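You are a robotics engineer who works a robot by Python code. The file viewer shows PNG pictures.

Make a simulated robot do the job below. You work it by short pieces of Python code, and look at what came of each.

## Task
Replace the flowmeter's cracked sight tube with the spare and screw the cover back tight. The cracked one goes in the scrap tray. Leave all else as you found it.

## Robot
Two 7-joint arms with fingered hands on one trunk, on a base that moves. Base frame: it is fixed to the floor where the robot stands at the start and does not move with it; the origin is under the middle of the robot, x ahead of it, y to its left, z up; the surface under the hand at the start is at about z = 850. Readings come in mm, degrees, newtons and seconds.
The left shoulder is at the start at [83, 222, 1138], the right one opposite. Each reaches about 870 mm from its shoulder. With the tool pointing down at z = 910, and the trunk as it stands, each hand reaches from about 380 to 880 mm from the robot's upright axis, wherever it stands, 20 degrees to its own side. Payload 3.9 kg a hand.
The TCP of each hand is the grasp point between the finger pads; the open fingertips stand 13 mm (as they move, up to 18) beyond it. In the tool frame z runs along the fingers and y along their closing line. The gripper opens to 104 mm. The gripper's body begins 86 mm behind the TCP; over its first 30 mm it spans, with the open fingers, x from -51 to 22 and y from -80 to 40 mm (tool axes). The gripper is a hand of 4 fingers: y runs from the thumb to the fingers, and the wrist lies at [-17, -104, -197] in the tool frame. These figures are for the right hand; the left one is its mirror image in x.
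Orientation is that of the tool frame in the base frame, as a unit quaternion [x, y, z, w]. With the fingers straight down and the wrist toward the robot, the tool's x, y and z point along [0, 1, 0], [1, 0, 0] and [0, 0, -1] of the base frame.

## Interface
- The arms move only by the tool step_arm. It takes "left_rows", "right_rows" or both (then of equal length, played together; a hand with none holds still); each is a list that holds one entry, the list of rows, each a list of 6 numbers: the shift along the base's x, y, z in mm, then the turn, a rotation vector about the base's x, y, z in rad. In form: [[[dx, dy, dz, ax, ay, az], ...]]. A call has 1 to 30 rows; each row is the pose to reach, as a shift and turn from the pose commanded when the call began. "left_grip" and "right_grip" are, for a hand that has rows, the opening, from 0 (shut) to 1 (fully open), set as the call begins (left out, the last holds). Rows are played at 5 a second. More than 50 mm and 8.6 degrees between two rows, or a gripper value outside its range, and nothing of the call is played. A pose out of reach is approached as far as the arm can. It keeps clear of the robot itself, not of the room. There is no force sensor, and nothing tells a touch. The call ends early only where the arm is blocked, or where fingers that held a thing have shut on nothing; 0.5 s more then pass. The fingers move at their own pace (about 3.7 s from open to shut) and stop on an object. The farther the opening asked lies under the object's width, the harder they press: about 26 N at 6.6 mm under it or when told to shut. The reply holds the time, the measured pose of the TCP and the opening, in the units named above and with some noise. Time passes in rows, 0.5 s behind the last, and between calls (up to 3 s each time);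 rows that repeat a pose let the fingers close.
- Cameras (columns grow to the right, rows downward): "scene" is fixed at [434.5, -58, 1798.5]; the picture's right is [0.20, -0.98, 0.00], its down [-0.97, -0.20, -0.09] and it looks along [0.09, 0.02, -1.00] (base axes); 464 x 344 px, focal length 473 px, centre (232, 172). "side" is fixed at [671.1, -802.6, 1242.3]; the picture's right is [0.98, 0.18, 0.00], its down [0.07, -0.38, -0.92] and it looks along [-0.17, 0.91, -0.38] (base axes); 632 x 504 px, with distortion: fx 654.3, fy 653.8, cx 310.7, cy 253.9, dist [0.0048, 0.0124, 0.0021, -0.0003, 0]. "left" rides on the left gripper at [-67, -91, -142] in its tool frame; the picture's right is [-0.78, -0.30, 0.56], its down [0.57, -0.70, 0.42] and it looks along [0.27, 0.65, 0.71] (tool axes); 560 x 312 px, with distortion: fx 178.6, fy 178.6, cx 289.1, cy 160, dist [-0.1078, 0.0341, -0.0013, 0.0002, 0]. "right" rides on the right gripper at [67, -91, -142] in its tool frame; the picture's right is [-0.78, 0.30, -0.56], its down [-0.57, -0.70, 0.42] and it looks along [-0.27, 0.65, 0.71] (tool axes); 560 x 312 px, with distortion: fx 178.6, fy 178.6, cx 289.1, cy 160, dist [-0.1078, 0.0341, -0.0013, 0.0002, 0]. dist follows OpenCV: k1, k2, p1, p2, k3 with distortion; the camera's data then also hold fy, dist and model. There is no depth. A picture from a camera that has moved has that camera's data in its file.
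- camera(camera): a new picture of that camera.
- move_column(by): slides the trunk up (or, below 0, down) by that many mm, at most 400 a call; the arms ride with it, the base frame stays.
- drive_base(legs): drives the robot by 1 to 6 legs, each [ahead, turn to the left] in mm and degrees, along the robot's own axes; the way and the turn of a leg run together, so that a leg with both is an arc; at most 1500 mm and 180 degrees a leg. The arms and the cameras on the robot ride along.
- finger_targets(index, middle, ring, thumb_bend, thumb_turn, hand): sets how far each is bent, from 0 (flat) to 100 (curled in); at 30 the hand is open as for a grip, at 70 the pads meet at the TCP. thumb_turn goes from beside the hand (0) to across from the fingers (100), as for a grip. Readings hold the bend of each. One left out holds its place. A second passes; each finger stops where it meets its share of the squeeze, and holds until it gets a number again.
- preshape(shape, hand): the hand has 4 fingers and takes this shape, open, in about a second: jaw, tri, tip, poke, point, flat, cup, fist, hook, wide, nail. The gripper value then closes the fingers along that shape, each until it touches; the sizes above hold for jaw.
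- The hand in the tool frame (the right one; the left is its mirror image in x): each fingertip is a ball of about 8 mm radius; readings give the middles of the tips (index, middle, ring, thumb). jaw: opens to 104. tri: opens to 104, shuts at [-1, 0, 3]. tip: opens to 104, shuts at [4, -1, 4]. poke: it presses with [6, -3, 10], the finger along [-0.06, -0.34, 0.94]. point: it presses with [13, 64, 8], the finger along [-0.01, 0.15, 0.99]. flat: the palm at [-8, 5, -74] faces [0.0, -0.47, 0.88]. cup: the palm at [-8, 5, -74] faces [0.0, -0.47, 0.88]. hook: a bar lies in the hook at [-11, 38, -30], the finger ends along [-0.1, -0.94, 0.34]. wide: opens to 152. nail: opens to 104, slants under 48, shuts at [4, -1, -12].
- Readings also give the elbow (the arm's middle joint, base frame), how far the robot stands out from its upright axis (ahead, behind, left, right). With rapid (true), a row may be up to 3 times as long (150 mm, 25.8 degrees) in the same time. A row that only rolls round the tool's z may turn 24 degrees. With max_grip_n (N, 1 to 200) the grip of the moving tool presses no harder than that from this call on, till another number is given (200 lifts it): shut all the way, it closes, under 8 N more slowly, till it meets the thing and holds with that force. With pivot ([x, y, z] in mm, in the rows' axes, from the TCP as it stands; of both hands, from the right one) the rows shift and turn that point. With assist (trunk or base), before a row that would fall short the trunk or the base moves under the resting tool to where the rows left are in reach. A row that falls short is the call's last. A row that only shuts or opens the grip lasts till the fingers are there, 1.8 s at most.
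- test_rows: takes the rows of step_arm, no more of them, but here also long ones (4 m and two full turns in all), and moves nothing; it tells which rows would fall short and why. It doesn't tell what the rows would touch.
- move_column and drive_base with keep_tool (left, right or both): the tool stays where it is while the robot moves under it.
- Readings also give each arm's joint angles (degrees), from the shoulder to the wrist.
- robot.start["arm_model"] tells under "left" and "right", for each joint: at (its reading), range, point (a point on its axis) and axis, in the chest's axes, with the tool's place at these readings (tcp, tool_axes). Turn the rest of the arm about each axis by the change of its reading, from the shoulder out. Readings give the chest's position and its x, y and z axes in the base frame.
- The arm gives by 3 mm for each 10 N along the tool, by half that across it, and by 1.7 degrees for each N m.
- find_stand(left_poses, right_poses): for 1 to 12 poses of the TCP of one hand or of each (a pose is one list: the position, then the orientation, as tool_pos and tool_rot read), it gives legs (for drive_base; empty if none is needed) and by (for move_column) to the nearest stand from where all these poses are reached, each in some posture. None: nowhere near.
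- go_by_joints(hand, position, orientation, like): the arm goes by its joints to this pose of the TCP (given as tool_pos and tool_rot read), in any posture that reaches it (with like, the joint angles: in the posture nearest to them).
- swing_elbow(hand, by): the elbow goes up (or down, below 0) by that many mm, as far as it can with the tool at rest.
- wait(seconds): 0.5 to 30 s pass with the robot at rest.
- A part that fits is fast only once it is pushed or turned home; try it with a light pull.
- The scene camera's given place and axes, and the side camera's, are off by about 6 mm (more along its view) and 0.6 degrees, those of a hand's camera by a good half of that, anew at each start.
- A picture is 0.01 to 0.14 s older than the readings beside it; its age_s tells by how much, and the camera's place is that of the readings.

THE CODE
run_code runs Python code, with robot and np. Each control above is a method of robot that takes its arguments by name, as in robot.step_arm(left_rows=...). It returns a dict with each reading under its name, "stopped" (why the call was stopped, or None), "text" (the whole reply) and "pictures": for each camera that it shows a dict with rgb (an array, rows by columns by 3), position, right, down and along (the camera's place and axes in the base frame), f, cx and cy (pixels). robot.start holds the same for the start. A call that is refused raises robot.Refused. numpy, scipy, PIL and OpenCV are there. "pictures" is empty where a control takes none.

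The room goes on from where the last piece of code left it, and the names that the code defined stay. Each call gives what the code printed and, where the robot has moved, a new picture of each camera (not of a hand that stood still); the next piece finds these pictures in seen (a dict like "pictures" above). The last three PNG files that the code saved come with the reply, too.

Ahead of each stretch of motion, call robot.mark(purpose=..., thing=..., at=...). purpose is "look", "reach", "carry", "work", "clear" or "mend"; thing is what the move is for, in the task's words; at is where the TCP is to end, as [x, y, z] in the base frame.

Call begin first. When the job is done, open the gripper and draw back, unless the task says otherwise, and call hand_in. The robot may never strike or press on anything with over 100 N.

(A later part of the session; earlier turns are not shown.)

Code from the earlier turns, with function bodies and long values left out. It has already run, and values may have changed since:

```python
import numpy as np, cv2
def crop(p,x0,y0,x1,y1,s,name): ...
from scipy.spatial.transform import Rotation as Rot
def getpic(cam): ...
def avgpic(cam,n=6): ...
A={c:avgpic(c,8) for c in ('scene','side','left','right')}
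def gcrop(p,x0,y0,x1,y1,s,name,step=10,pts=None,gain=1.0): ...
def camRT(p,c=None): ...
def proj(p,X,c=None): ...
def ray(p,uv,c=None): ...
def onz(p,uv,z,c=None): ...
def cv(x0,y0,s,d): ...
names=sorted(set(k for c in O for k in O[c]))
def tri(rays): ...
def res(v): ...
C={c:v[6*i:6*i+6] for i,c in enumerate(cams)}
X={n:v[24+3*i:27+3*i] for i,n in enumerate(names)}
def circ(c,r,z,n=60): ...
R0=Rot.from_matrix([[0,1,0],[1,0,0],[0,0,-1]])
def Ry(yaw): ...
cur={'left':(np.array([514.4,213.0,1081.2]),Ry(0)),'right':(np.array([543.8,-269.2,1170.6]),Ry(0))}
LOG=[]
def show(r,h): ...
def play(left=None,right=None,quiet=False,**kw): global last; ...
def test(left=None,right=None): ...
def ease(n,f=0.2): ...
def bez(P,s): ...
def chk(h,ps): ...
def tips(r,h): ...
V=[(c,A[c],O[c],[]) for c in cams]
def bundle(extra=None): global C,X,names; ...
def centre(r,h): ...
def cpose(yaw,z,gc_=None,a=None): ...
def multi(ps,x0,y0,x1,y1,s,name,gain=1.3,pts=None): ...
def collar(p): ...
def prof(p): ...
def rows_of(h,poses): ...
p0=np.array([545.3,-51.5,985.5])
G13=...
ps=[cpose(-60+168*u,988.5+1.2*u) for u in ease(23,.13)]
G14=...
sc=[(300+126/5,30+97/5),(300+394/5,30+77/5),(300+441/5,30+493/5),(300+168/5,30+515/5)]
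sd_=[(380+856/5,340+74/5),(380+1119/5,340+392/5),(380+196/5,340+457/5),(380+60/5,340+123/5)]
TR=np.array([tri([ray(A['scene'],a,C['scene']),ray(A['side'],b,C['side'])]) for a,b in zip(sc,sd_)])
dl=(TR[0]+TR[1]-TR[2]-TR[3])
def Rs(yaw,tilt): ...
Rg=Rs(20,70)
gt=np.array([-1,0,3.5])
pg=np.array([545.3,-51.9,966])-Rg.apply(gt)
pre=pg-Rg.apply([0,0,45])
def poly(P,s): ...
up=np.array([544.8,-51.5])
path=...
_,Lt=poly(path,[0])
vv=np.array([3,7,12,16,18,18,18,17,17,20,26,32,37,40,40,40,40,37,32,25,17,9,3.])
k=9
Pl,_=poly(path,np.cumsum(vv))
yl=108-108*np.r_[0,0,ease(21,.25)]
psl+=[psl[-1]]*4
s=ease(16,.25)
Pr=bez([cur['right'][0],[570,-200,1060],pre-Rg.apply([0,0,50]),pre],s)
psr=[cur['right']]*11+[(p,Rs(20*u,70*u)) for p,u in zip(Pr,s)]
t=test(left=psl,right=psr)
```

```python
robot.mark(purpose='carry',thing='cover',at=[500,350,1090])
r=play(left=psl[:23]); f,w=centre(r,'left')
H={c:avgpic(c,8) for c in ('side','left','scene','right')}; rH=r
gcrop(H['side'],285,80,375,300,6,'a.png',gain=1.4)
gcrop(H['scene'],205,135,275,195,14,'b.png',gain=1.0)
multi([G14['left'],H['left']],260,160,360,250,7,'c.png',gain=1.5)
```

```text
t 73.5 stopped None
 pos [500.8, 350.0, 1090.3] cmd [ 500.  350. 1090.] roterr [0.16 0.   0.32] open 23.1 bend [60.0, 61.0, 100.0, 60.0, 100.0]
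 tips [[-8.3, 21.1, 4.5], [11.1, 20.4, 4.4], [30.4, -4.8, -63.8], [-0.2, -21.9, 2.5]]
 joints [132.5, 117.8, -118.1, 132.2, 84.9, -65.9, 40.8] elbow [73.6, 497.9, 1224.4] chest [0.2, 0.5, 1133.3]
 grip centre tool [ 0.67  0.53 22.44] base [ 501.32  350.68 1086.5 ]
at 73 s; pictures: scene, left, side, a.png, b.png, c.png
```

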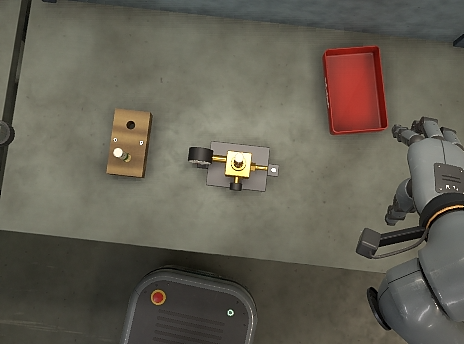

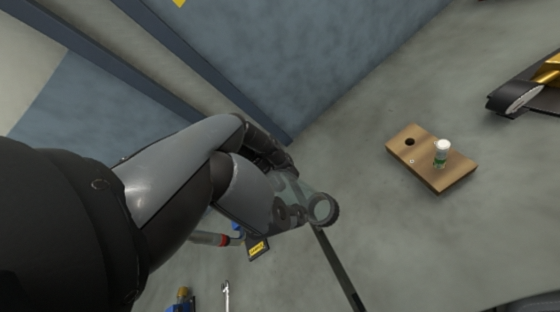

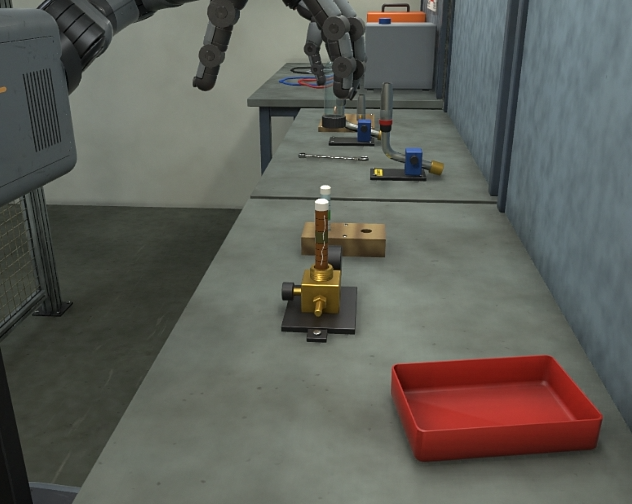

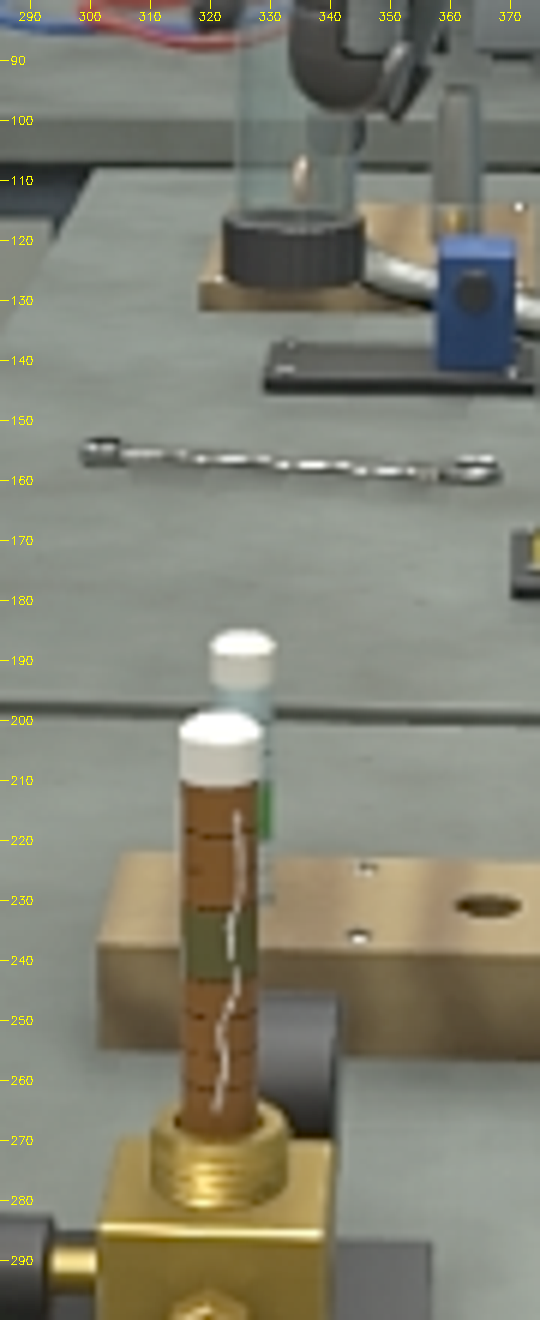

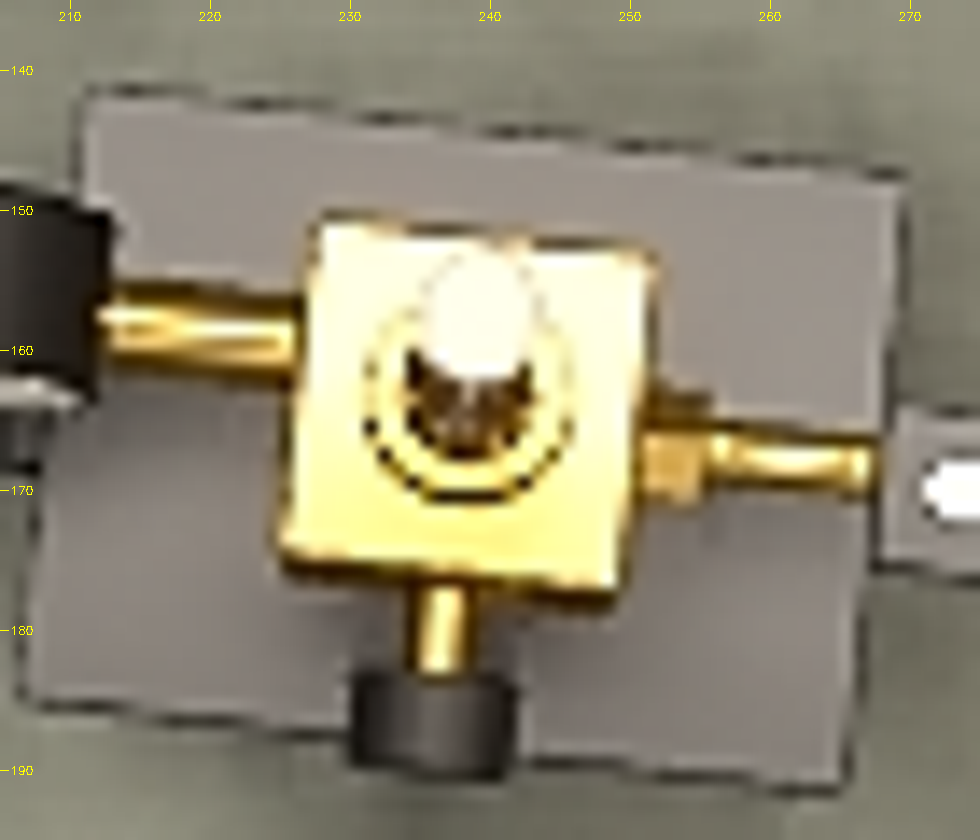

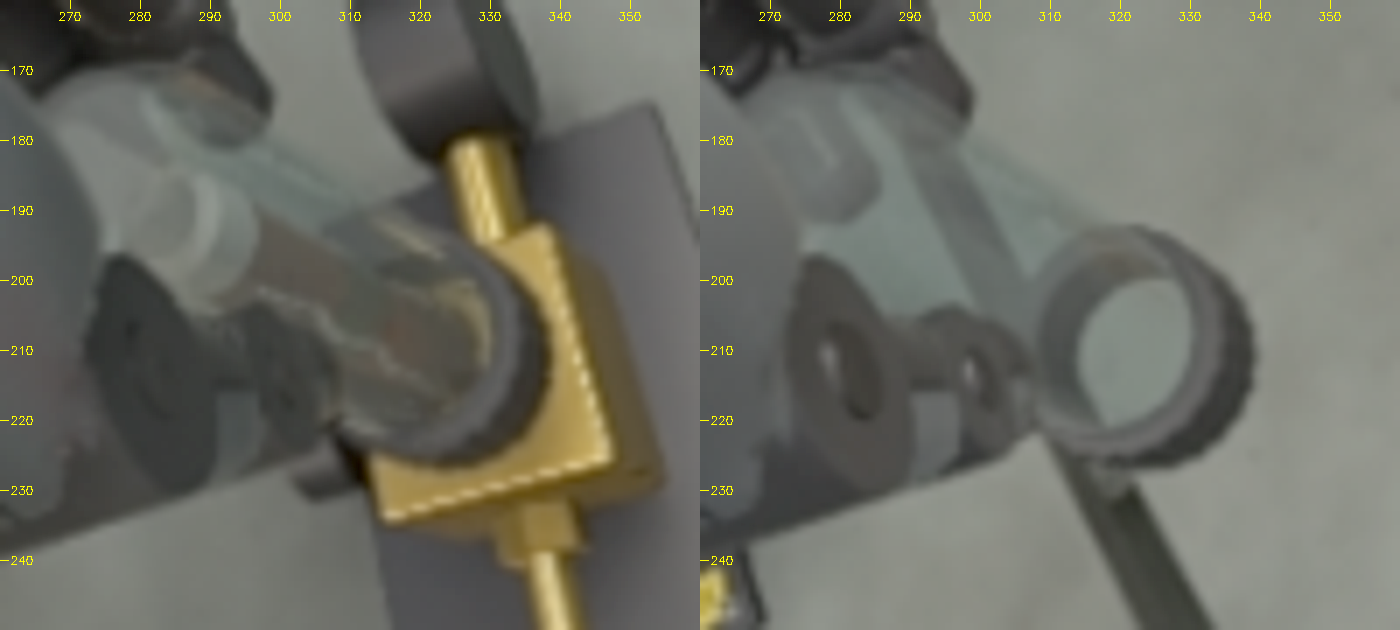

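```python
robot.mark(purpose='reach',thing='cracked sight tube',at=[float(x) for x in pg])
r=robot.preshape(shape='tri',hand='right'); show(r,'right')
print('right mean',np.mean([q['right_tool_pos'] for _,q in LOG],0))
cur['right']=(np.mean([q['right_tool_pos'] for _,q in LOG],0),cur['right'][1])
ps=psr[11:]; t=test(right=ps)
if 'every row' in t['text']:
    r=play(right=ps,right_grip=0.42); rJ=r
    J={c:avgpic(c,8) for c in ('side','scene','right')}
    allp=np.vstack([[X[n] for n in names],tips(r,'right')])
    gcrop(J['right'],130,90,370,290,5,'a.png',pts=proj(J['right'],allp,C['right']),gain=1.3)
    gcrop(J['scene'],205,110,325,210,9,'b.png',pts=proj(J['scene'],allp,C['scene']),gain=1.1)
```

```text
t 74.4 stopped None
 pos [543.7, -268.8, 1170.7] cmd [ 543.8 -269.2 1170.6] roterr [0. 0. 0.] open 104.1 bend [30.0, 30.0, 93.0, 30.0, 98.0]
 tips [[12.2, 59.4, 3.1], [-11.1, 59.6, 3.8], [-29.8, -7.1, -51.1], [0.1, -59.9, 0.8]]
 joints [55.2, 75.8, -15.4, 119.0, 76.4, -99.4, 47.3] elbow [232.6, -473.2, 1148.9] chest [0.3, 0.5, 1133.3]
right mean [ 543.97 -268.99 1170.21]
every row is in reach
right fingertips at the last pose, as now bent (base frame): [[613.0, -67.0, 994.0], [617.0, -74.0, 972.0], [574.0, -151.0, 973.0], [504.0, -114.0, 984.0]]
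t 78.1 stopped None
 pos [560.8, -94.2, 983.1] cmd [560.77 -94.41 983.53] roterr [-0.02  0.15  0.08] open 43.0 bend [53.0, 53.0, 95.0, 54.0, 100.0]
 tips [[8.6, 30.3, 4.3], [-10.5, 28.5, 4.1], [-30.3, -6.2, -53.9], [-1.0, -31.6, 3.0]]
 joints [20.8, 39.3, -6.7, 107.7, 98.6, -62.8, 31.7] elbow [201.5, -394.7, 933.7] chest [0.4, 0.6, 1133.3]
at 78 s; pictures: scene, right, side, a.png, b.png
```

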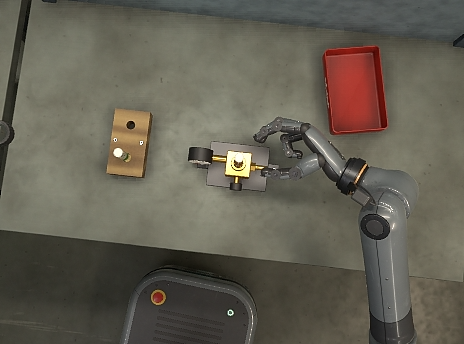

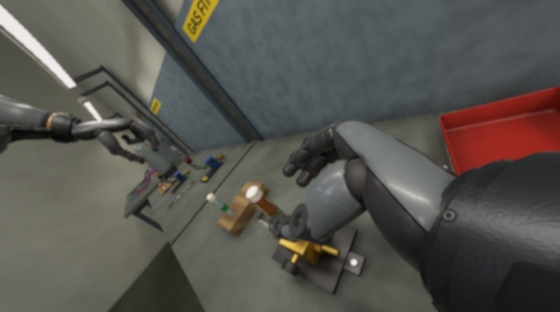

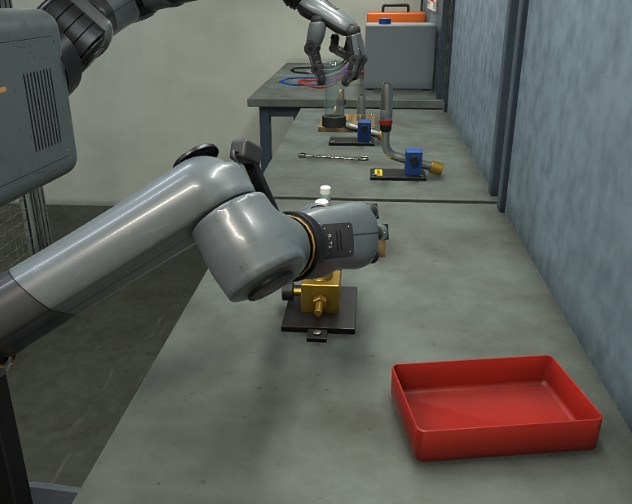

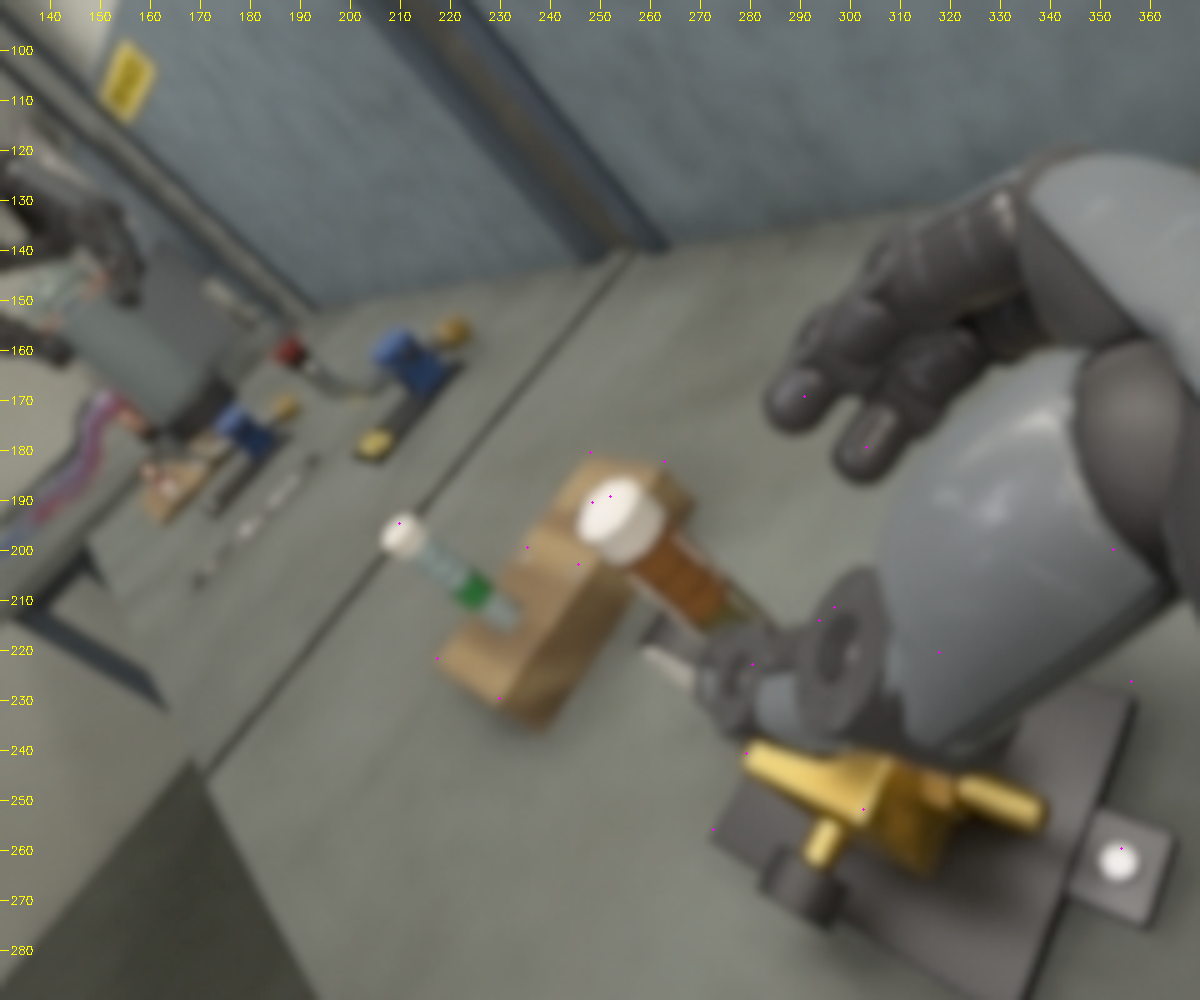

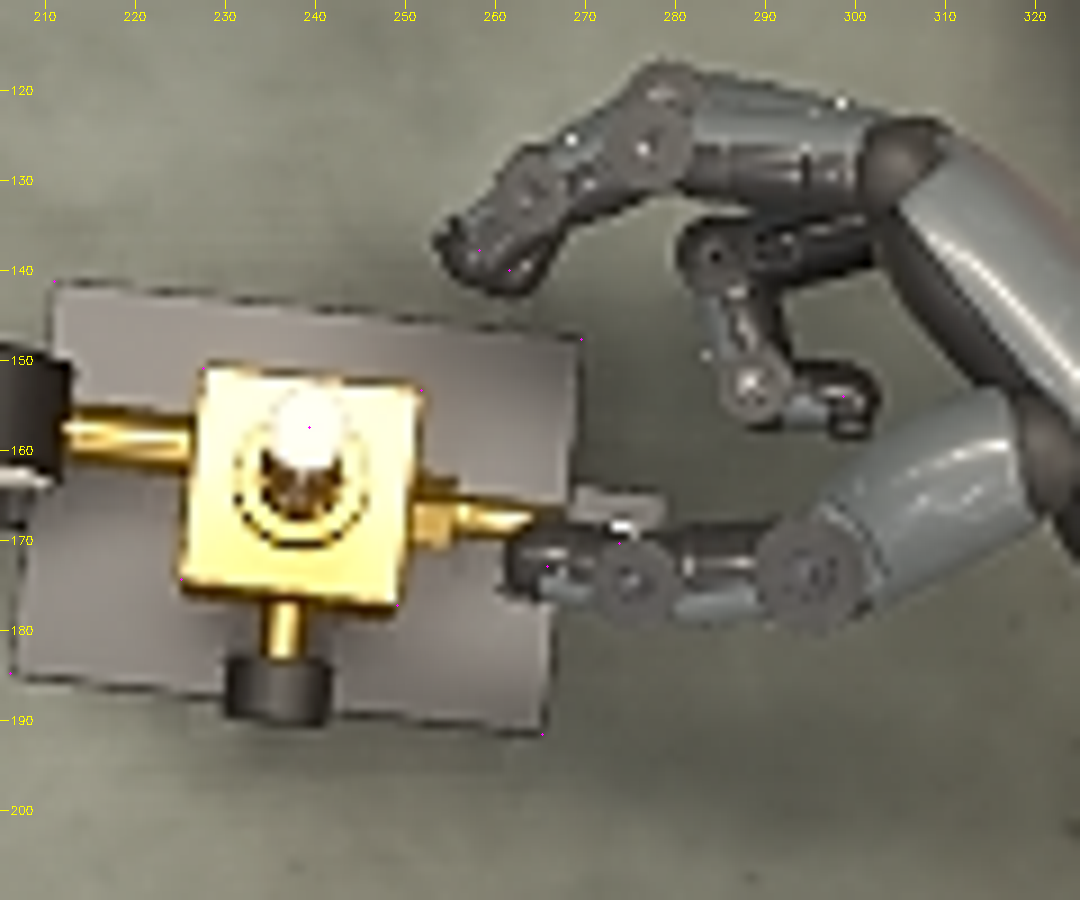

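```python
T=tips(rJ,'right')
V.append(('right',J['right'],cv(130,90,5,dict(old=(608,510),spare=(398,532),tab=(1119,861),bmm=(864,826),bmp=(742,768),wmm=(499,708),wmp=(436,665),pmp=(709,839))),[(T[0],(130+796/5,90+403/5),.7),(T[1],(130+862/5,90+455/5),.7)]))
V.append(('scene',J['scene'],{},[(T[0],(205+479/9,110+246/9),.6),(T[3],(205+546/9,110+562/9),.6)]))
E=bundle()
gt=np.array([-1,-0.7,3.2]); pg=np.array([545.3,-51.9,964])-Rg.apply(gt)
r=play(right=[(p,Rg) for p in bez([cur['right'][0],pg],ease(5,.3))],right_grip=0.3)
r=play(right=[cur['right']],right_grip=0.0,max_grip_n=14)
K={c:avgpic(c,8) for c in ('side','scene','right')}; rK=r
print(tips(r,'right')); print(r['left_opening'],r['left_fingertips'])
gcrop(K['right'],200,130,350,270,7,'a.png',gain=1.3)
gcrop(K['scene'],205,110,325,210,9,'b.png',gain=1.1)
```

```text
cost 90.35733795880041 137
scene [ 2.92 -6.47 -6.22] [ 0.14  0.1  -0.  ]
side [-1.16 -0.77  0.26] [0.17 0.14 0.34]
left [-2.09  0.57  3.25] [-0.32  0.06  0.01]
right [-0.01 -1.83 -3.1 ] [-0.19 -0.03 -0.12]
bmm [524.23 -77.88 896.53] [0.39 0.44 0.67]
bmp [519.94 -31.08 896.7 ] [0.39 0.42 0.68]
bpm [570.85 -73.39 896.64] [0.43 0.5  0.68]
bpp [565.84 -26.49 896.6 ] [0.41 0.46 0.68]
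hole [579.88 173.4  878.81] [0.54 0.73 0.9 ]
old [545.02 -52.35 998.4 ] [0.32 0.37 0.46]
pmm [ 506.28 -116.06  856.09] [0.46 0.53 0.81]
pmp [495.29   3.26 856.21] [0.42 0.46 0.81]
ppm [ 595.4  -107.07  856.31] [0.5  0.58 0.81]
ppp [583.99  11.91 856.18] [0.49 0.57 0.82]
sm [549.07 144.1  879.7 ] [0.51 0.67 0.99]
sp [544.3  196.1  879.75] [0.55 0.82 1.06]
spare [514.67 167.15 950.5 ] [0.48 0.69 0.77]
tab [ 551.67 -124.28  857.67] [0.44 0.52 0.88]
wmm [482.53 129.08 878.71] [0.5  0.64 0.89]
wmp [476.25 198.62 878.76] [0.59 0.84 0.9 ]
wpm [612.6  140.79 878.8 ] [0.52 0.64 0.89]
wpp [605.78 211.11 878.76] [0.69 0.92 0.9 ]
brass centre [545.22 -52.21 896.62] plate centre [545.24 -51.99 856.2 ]
t 79.4 stopped None
 pos [545.1, -54.1, 966.1] cmd [546.87 -54.16 966.03] roterr [-0.02  0.15  0.08] open 29.5 bend [58.0, 58.0, 95.0, 59.0, 100.0]
 tips [[8.8, 22.8, 3.7], [-10.8, 23.2, 4.4], [-30.3, -6.2, -53.9], [0.2, -24.1, 3.5]]
 joints [19.1, 37.1, -11.6, 111.6, 93.1, -58.2, 34.3] elbow [195.6, -386.1, 922.1] chest [0.3, 0.7, 1133.3]
t 81.1 stopped None
 pos [545.3, -54.4, 966.1] cmd [546.87 -54.16 966.03] roterr [-0.02  0.15  0.08] open 9.9 bend [67.0, 67.0, 99.0, 65.0, 100.0]
 tips [[7.7, 11.6, 3.8], [-11.0, 12.9, 4.0], [-30.6, -6.9, -59.9], [-0.9, -15.1, 2.1]]
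 joints [19.1, 37.1, -11.6, 111.5, 93.1, -58.2, 34.3] elbow [193.7, -384.3, 923.8] chest [0.3, 0.5, 1133.3]
[[ 554.08  -44.59  972.01]
 [ 557.39  -49.98  954.36]
 [ 561.72 -119.47  957.81]
 [ 530.54  -58.02  964.58]]
23.1 [[-8.3, 21.1, 4.5], [11.1, 20.4, 4.4], [30.4, -4.8, -63.8], [-0.2, -21.9, 2.5]]
at 81 s; pictures: scene, right, side, a.png, b.png
```

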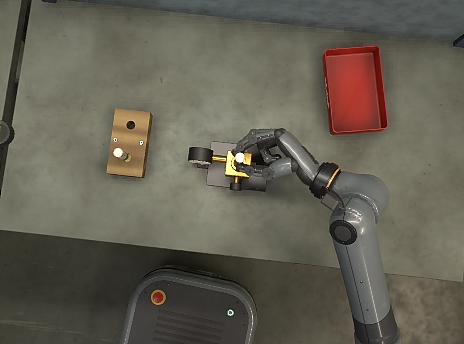

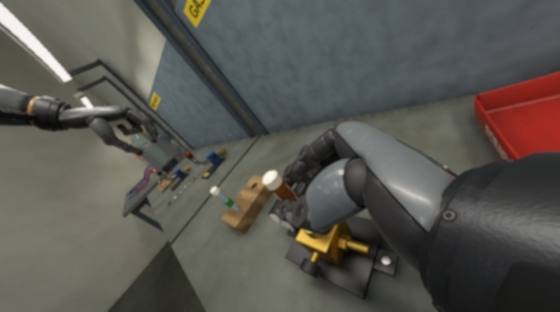

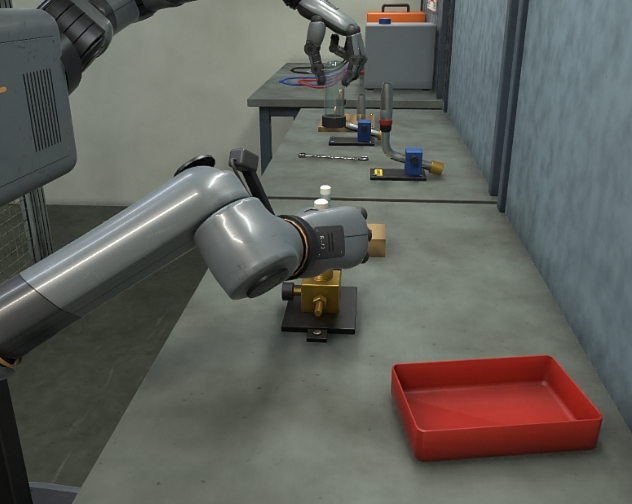

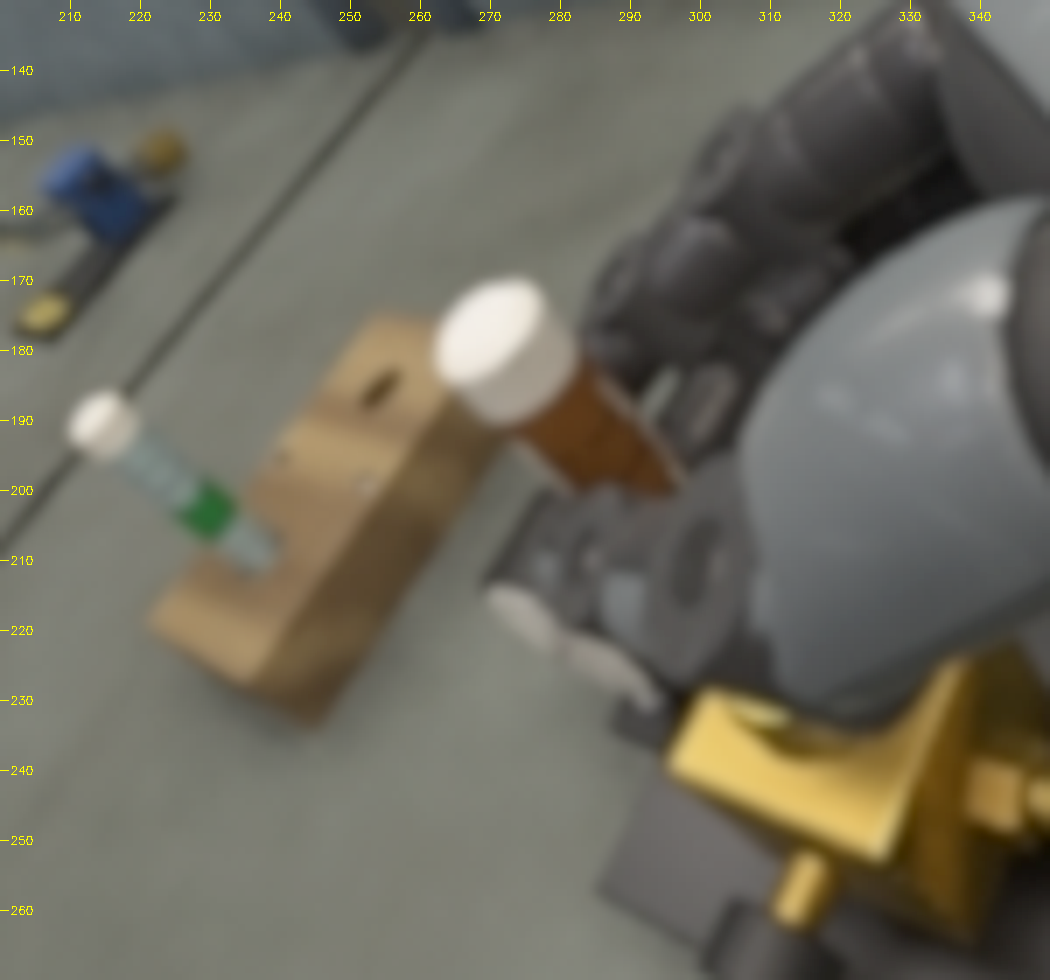

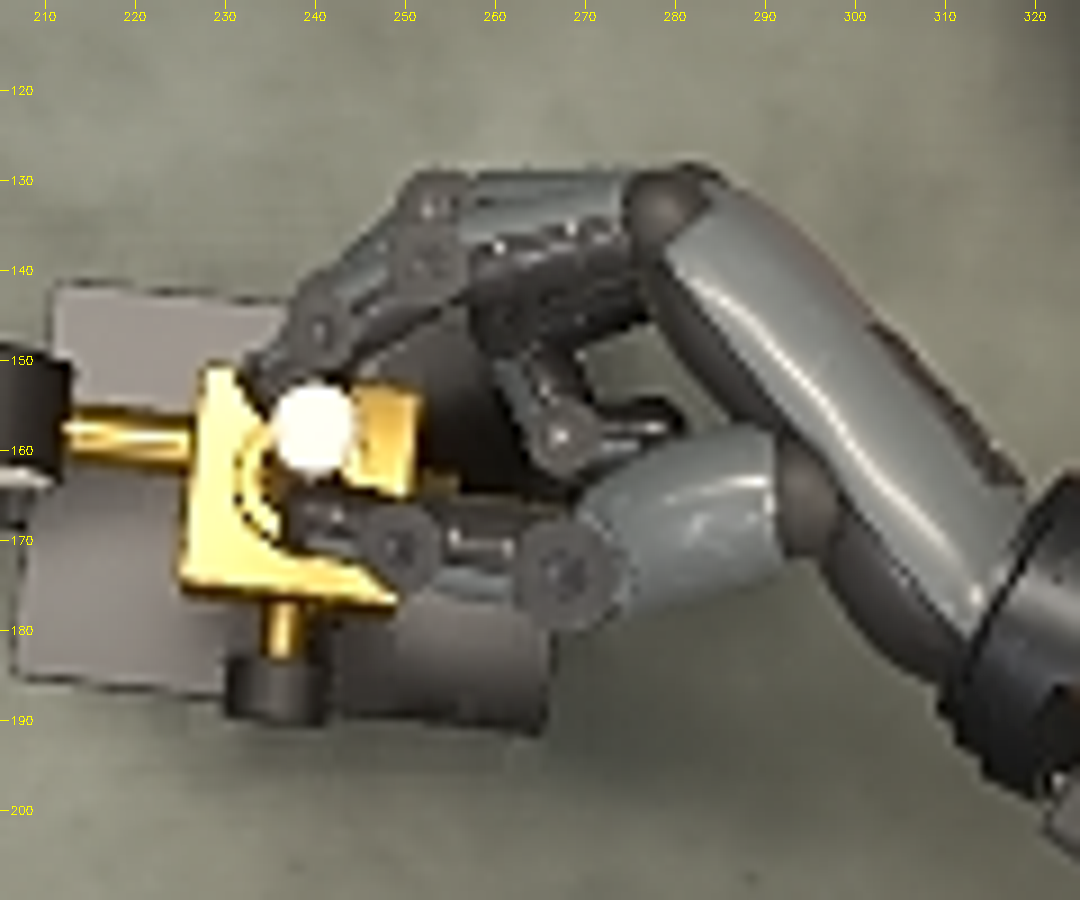

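```python
p0=cur['right'][0].copy()
robot.mark(purpose='work',thing='cracked sight tube',at=[float(x) for x in p0+[0,0,45]])
r=play(right=[(p0+[0,0,d],Rg) for d in (2,6,12,20,30,40,45)]); rL=r
L={c:avgpic(c,8) for c in ('side','scene','right','left')}
multi([K['right'],L['right']],240,150,360,270,6,'a.png',gain=1.3)
gcrop(L['side'],270,140,400,320,6,'b.png',gain=1.3)
gcrop(L['scene'],205,110,325,210,9,'c.png',gain=1.1)
```

```text
t 82.9 stopped None
 pos [545.5, -54.0, 1010.7] cmd [ 546.87  -54.16 1011.03] roterr [-0.08  0.07  0.05] open 9.8 bend [67.0, 67.0, 100.0, 65.0, 100.0]
 tips [[7.7, 11.6, 3.8], [-11.0, 12.9, 4.0], [-30.0, -4.6, -63.7], [-0.9, -15.1, 2.1]]
 joints [22.4, 38.9, -9.9, 114.1, 93.2, -59.7, 40.4] elbow [207.3, -391.0, 936.3] chest [0.3, 0.6, 1133.3]
at 83 s; pictures: scene, right, side, a.png, b.png, c.png
```

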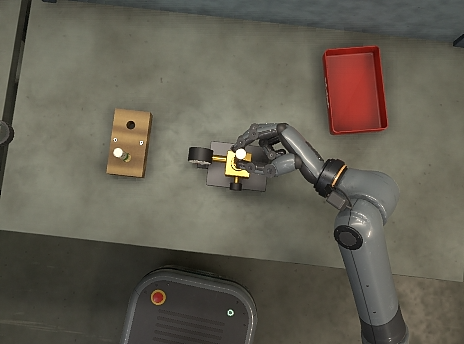

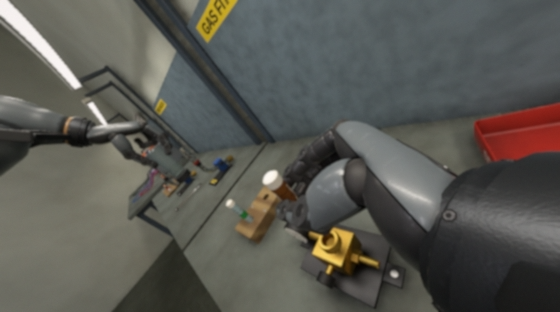

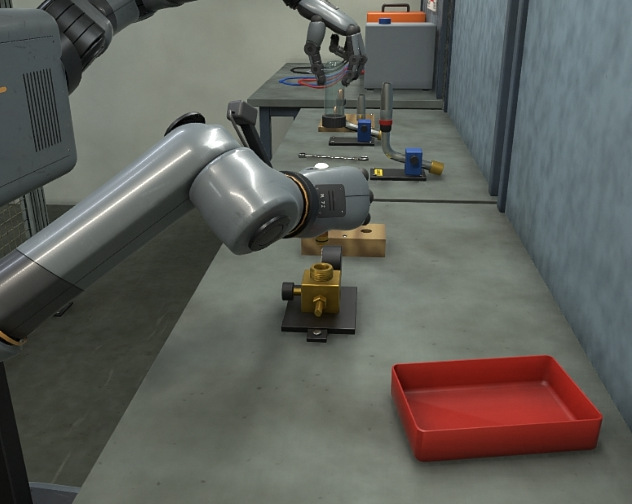

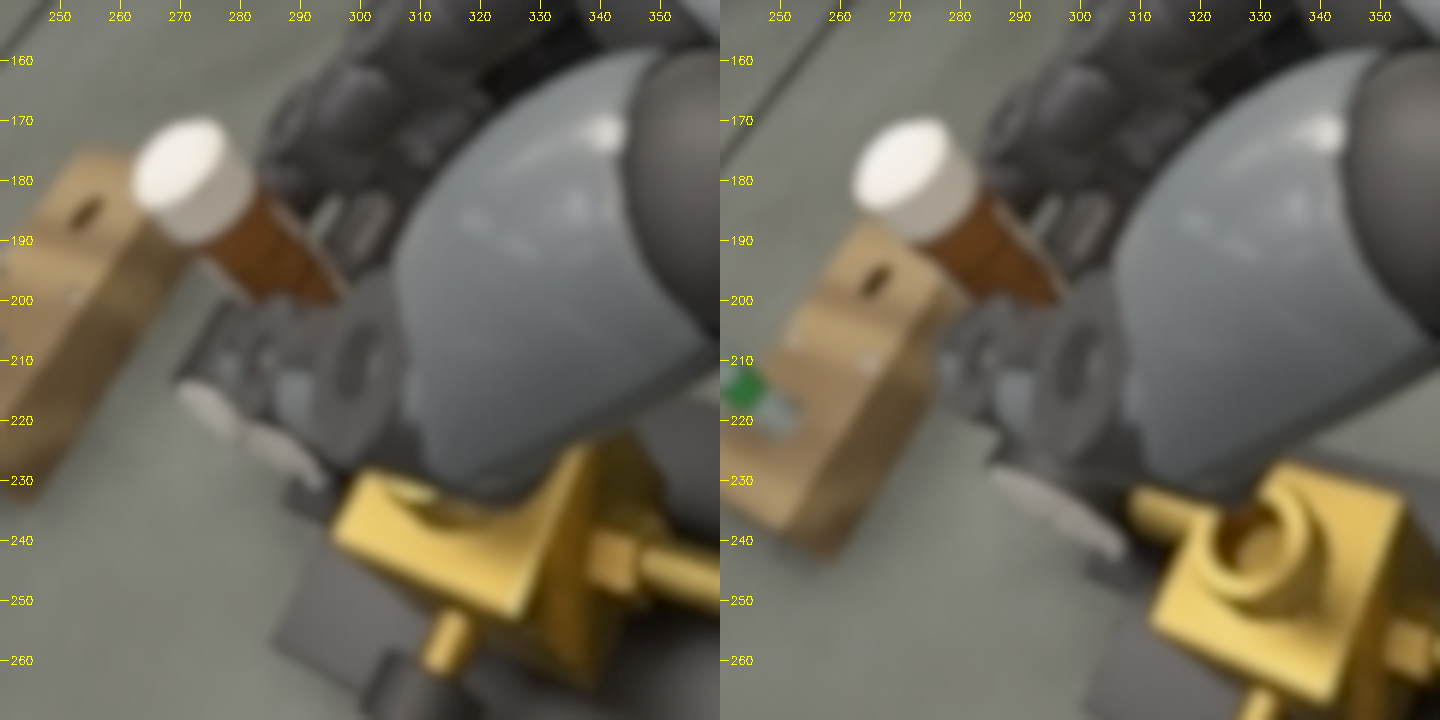

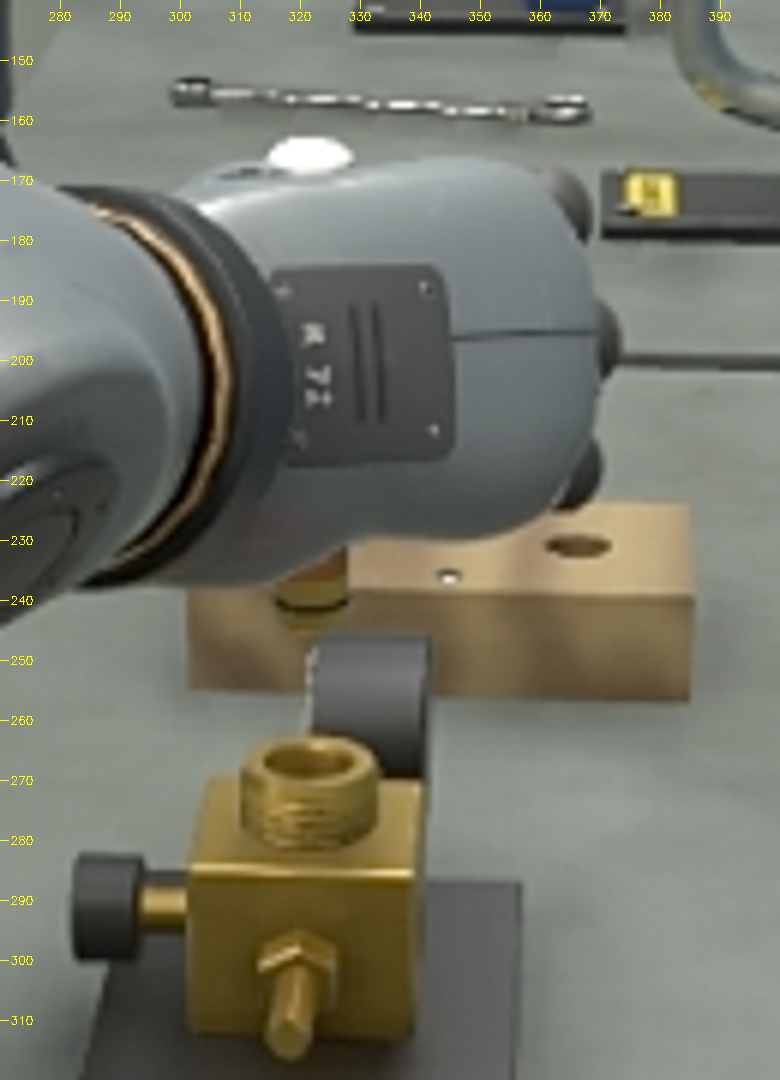

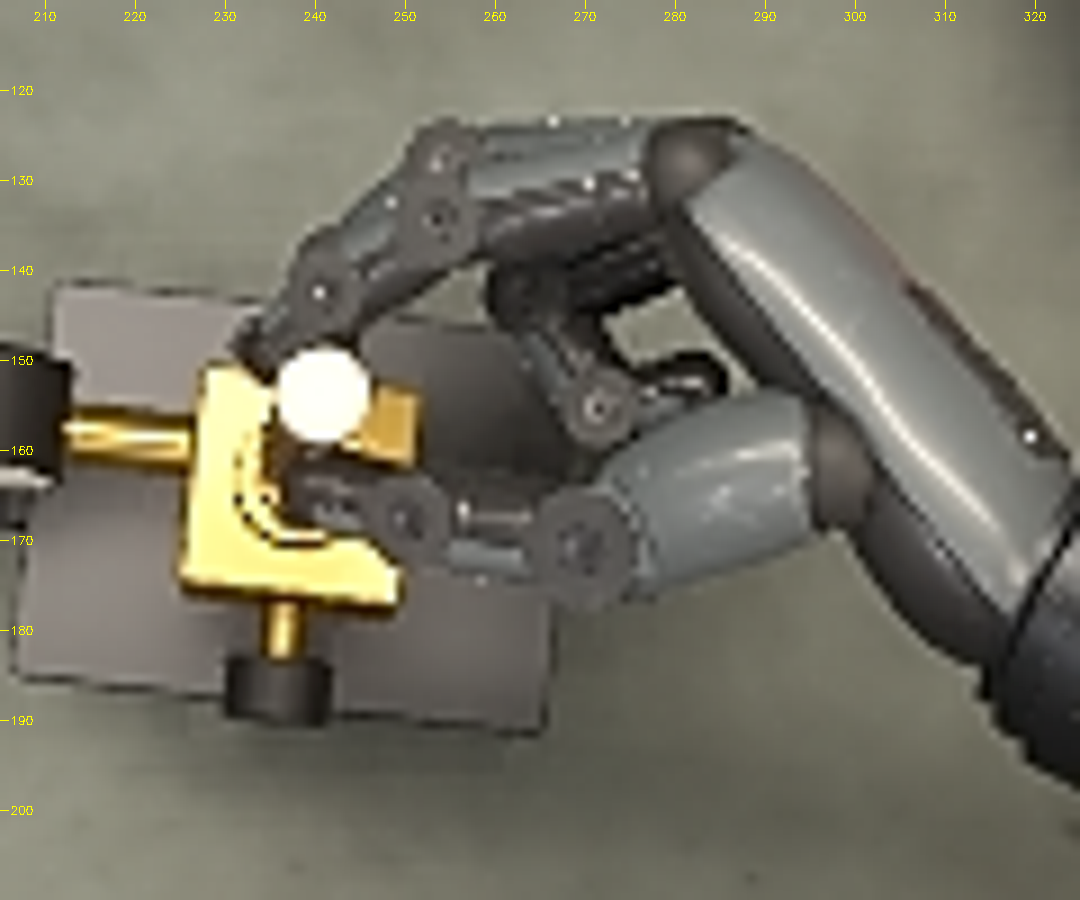

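```python
tc=TR.mean(0); hd=np.radians(16.4); e1=np.array([np.cos(hd),np.sin(hd),0]); e2=np.array([-np.sin(hd),np.cos(hd),0])
Rt=Rs(103,-16); gt=np.array([-1,-0.9,2.8])
pt=np.r_[tc[:2],866.3]-24*e1-7*e2-Rt.apply(gt); print(pt)
robot.mark(purpose='carry',thing='cracked sight tube',at=[float(x) for x in pt])
s=ease(20,.22); su=np.r_[ease(18,.2),1,1]
Pr=bez([cur['right'][0],[600,-140,1020],pt+[0,0,135],pt+[0,0,36]],s)
ps=[(p,Rs(20+83*u,70-86*u)) for p,u in zip(Pr,su)]
chk('right',ps)
ub=np.array([.94,0,-.342]); print(np.array([p+R.apply(gt-66*ub) for p,R in ps])[::2])
t=test(right=ps+[(pt,Rt)])
if 'every row' in t['text']:
    r=play(right=ps); rM=r
    M={c:avgpic(c,6) for c in ('side','scene','right')}
    fin=np.array([pt+Rt.apply(gt+k*ub) for k in np.linspace(-65,35,11)])
    gcrop(M['right'],180,110,420,300,5,'a.png',gain=1.3,pts=proj(M['right'],np.vstack([fin,TR]),C['right']))
    gcrop(M['side'],380,270,620,470,5,'b.png',gain=1.3,pts=proj(M['side'],np.vstack([fin,fin+[0,0,36],TR]),C['side']))
    gcrop(M['scene'],300,30,440,170,7,'c.png',gain=1.1,pts=proj(M['scene'],np.vstack([fin,TR]),C['scene']))
```

```text
[ 719.   -264.18  868.72]
20 rows; max step 20.561502950387517 8.2726565451207
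[[ 546.8   -55.24  943.29]
 [ 560.48  -77.98  944.83]
 [ 591.6  -118.12  948.22]
 [ 629.73 -156.2   951.76]
 [ 669.67 -187.8   954.65]
 [ 708.58 -212.78  955.65]
 [ 743.5  -231.37  952.57]
 [ 770.5  -243.09  941.49]
 [ 783.24 -248.79  917.51]
 [ 785.04 -249.82  900.04]]
every row is in reach
right fingertips at the last pose, as now bent (base frame): [[710.0, -255.0, 863.0], [727.0, -249.0, 868.0], [730.0, -266.0, 939.0], [724.0, -278.0, 867.0]]
t 87.2 stopped None
 pos [718.5, -265.0, 905.1] cmd [ 719.   -264.18  904.72] roterr [-0.11  0.25 -0.02] open 10.0 bend [67.0, 67.0, 100.0, 65.0, 100.0]
 tips [[7.7, 11.6, 3.8], [-11.0, 12.2, 3.6], [-29.3, -3.9, -64.8], [-1.0, -14.5, 2.7]]
 joints [68.2, 35.5, -24.8, 36.4, 86.8, -92.3, -101.4] elbow [360.4, -316.8, 1093.0] chest [0.3, 0.5, 1133.3]
at 87 s; pictures: scene, right, side, a.png, b.png, c.png
```

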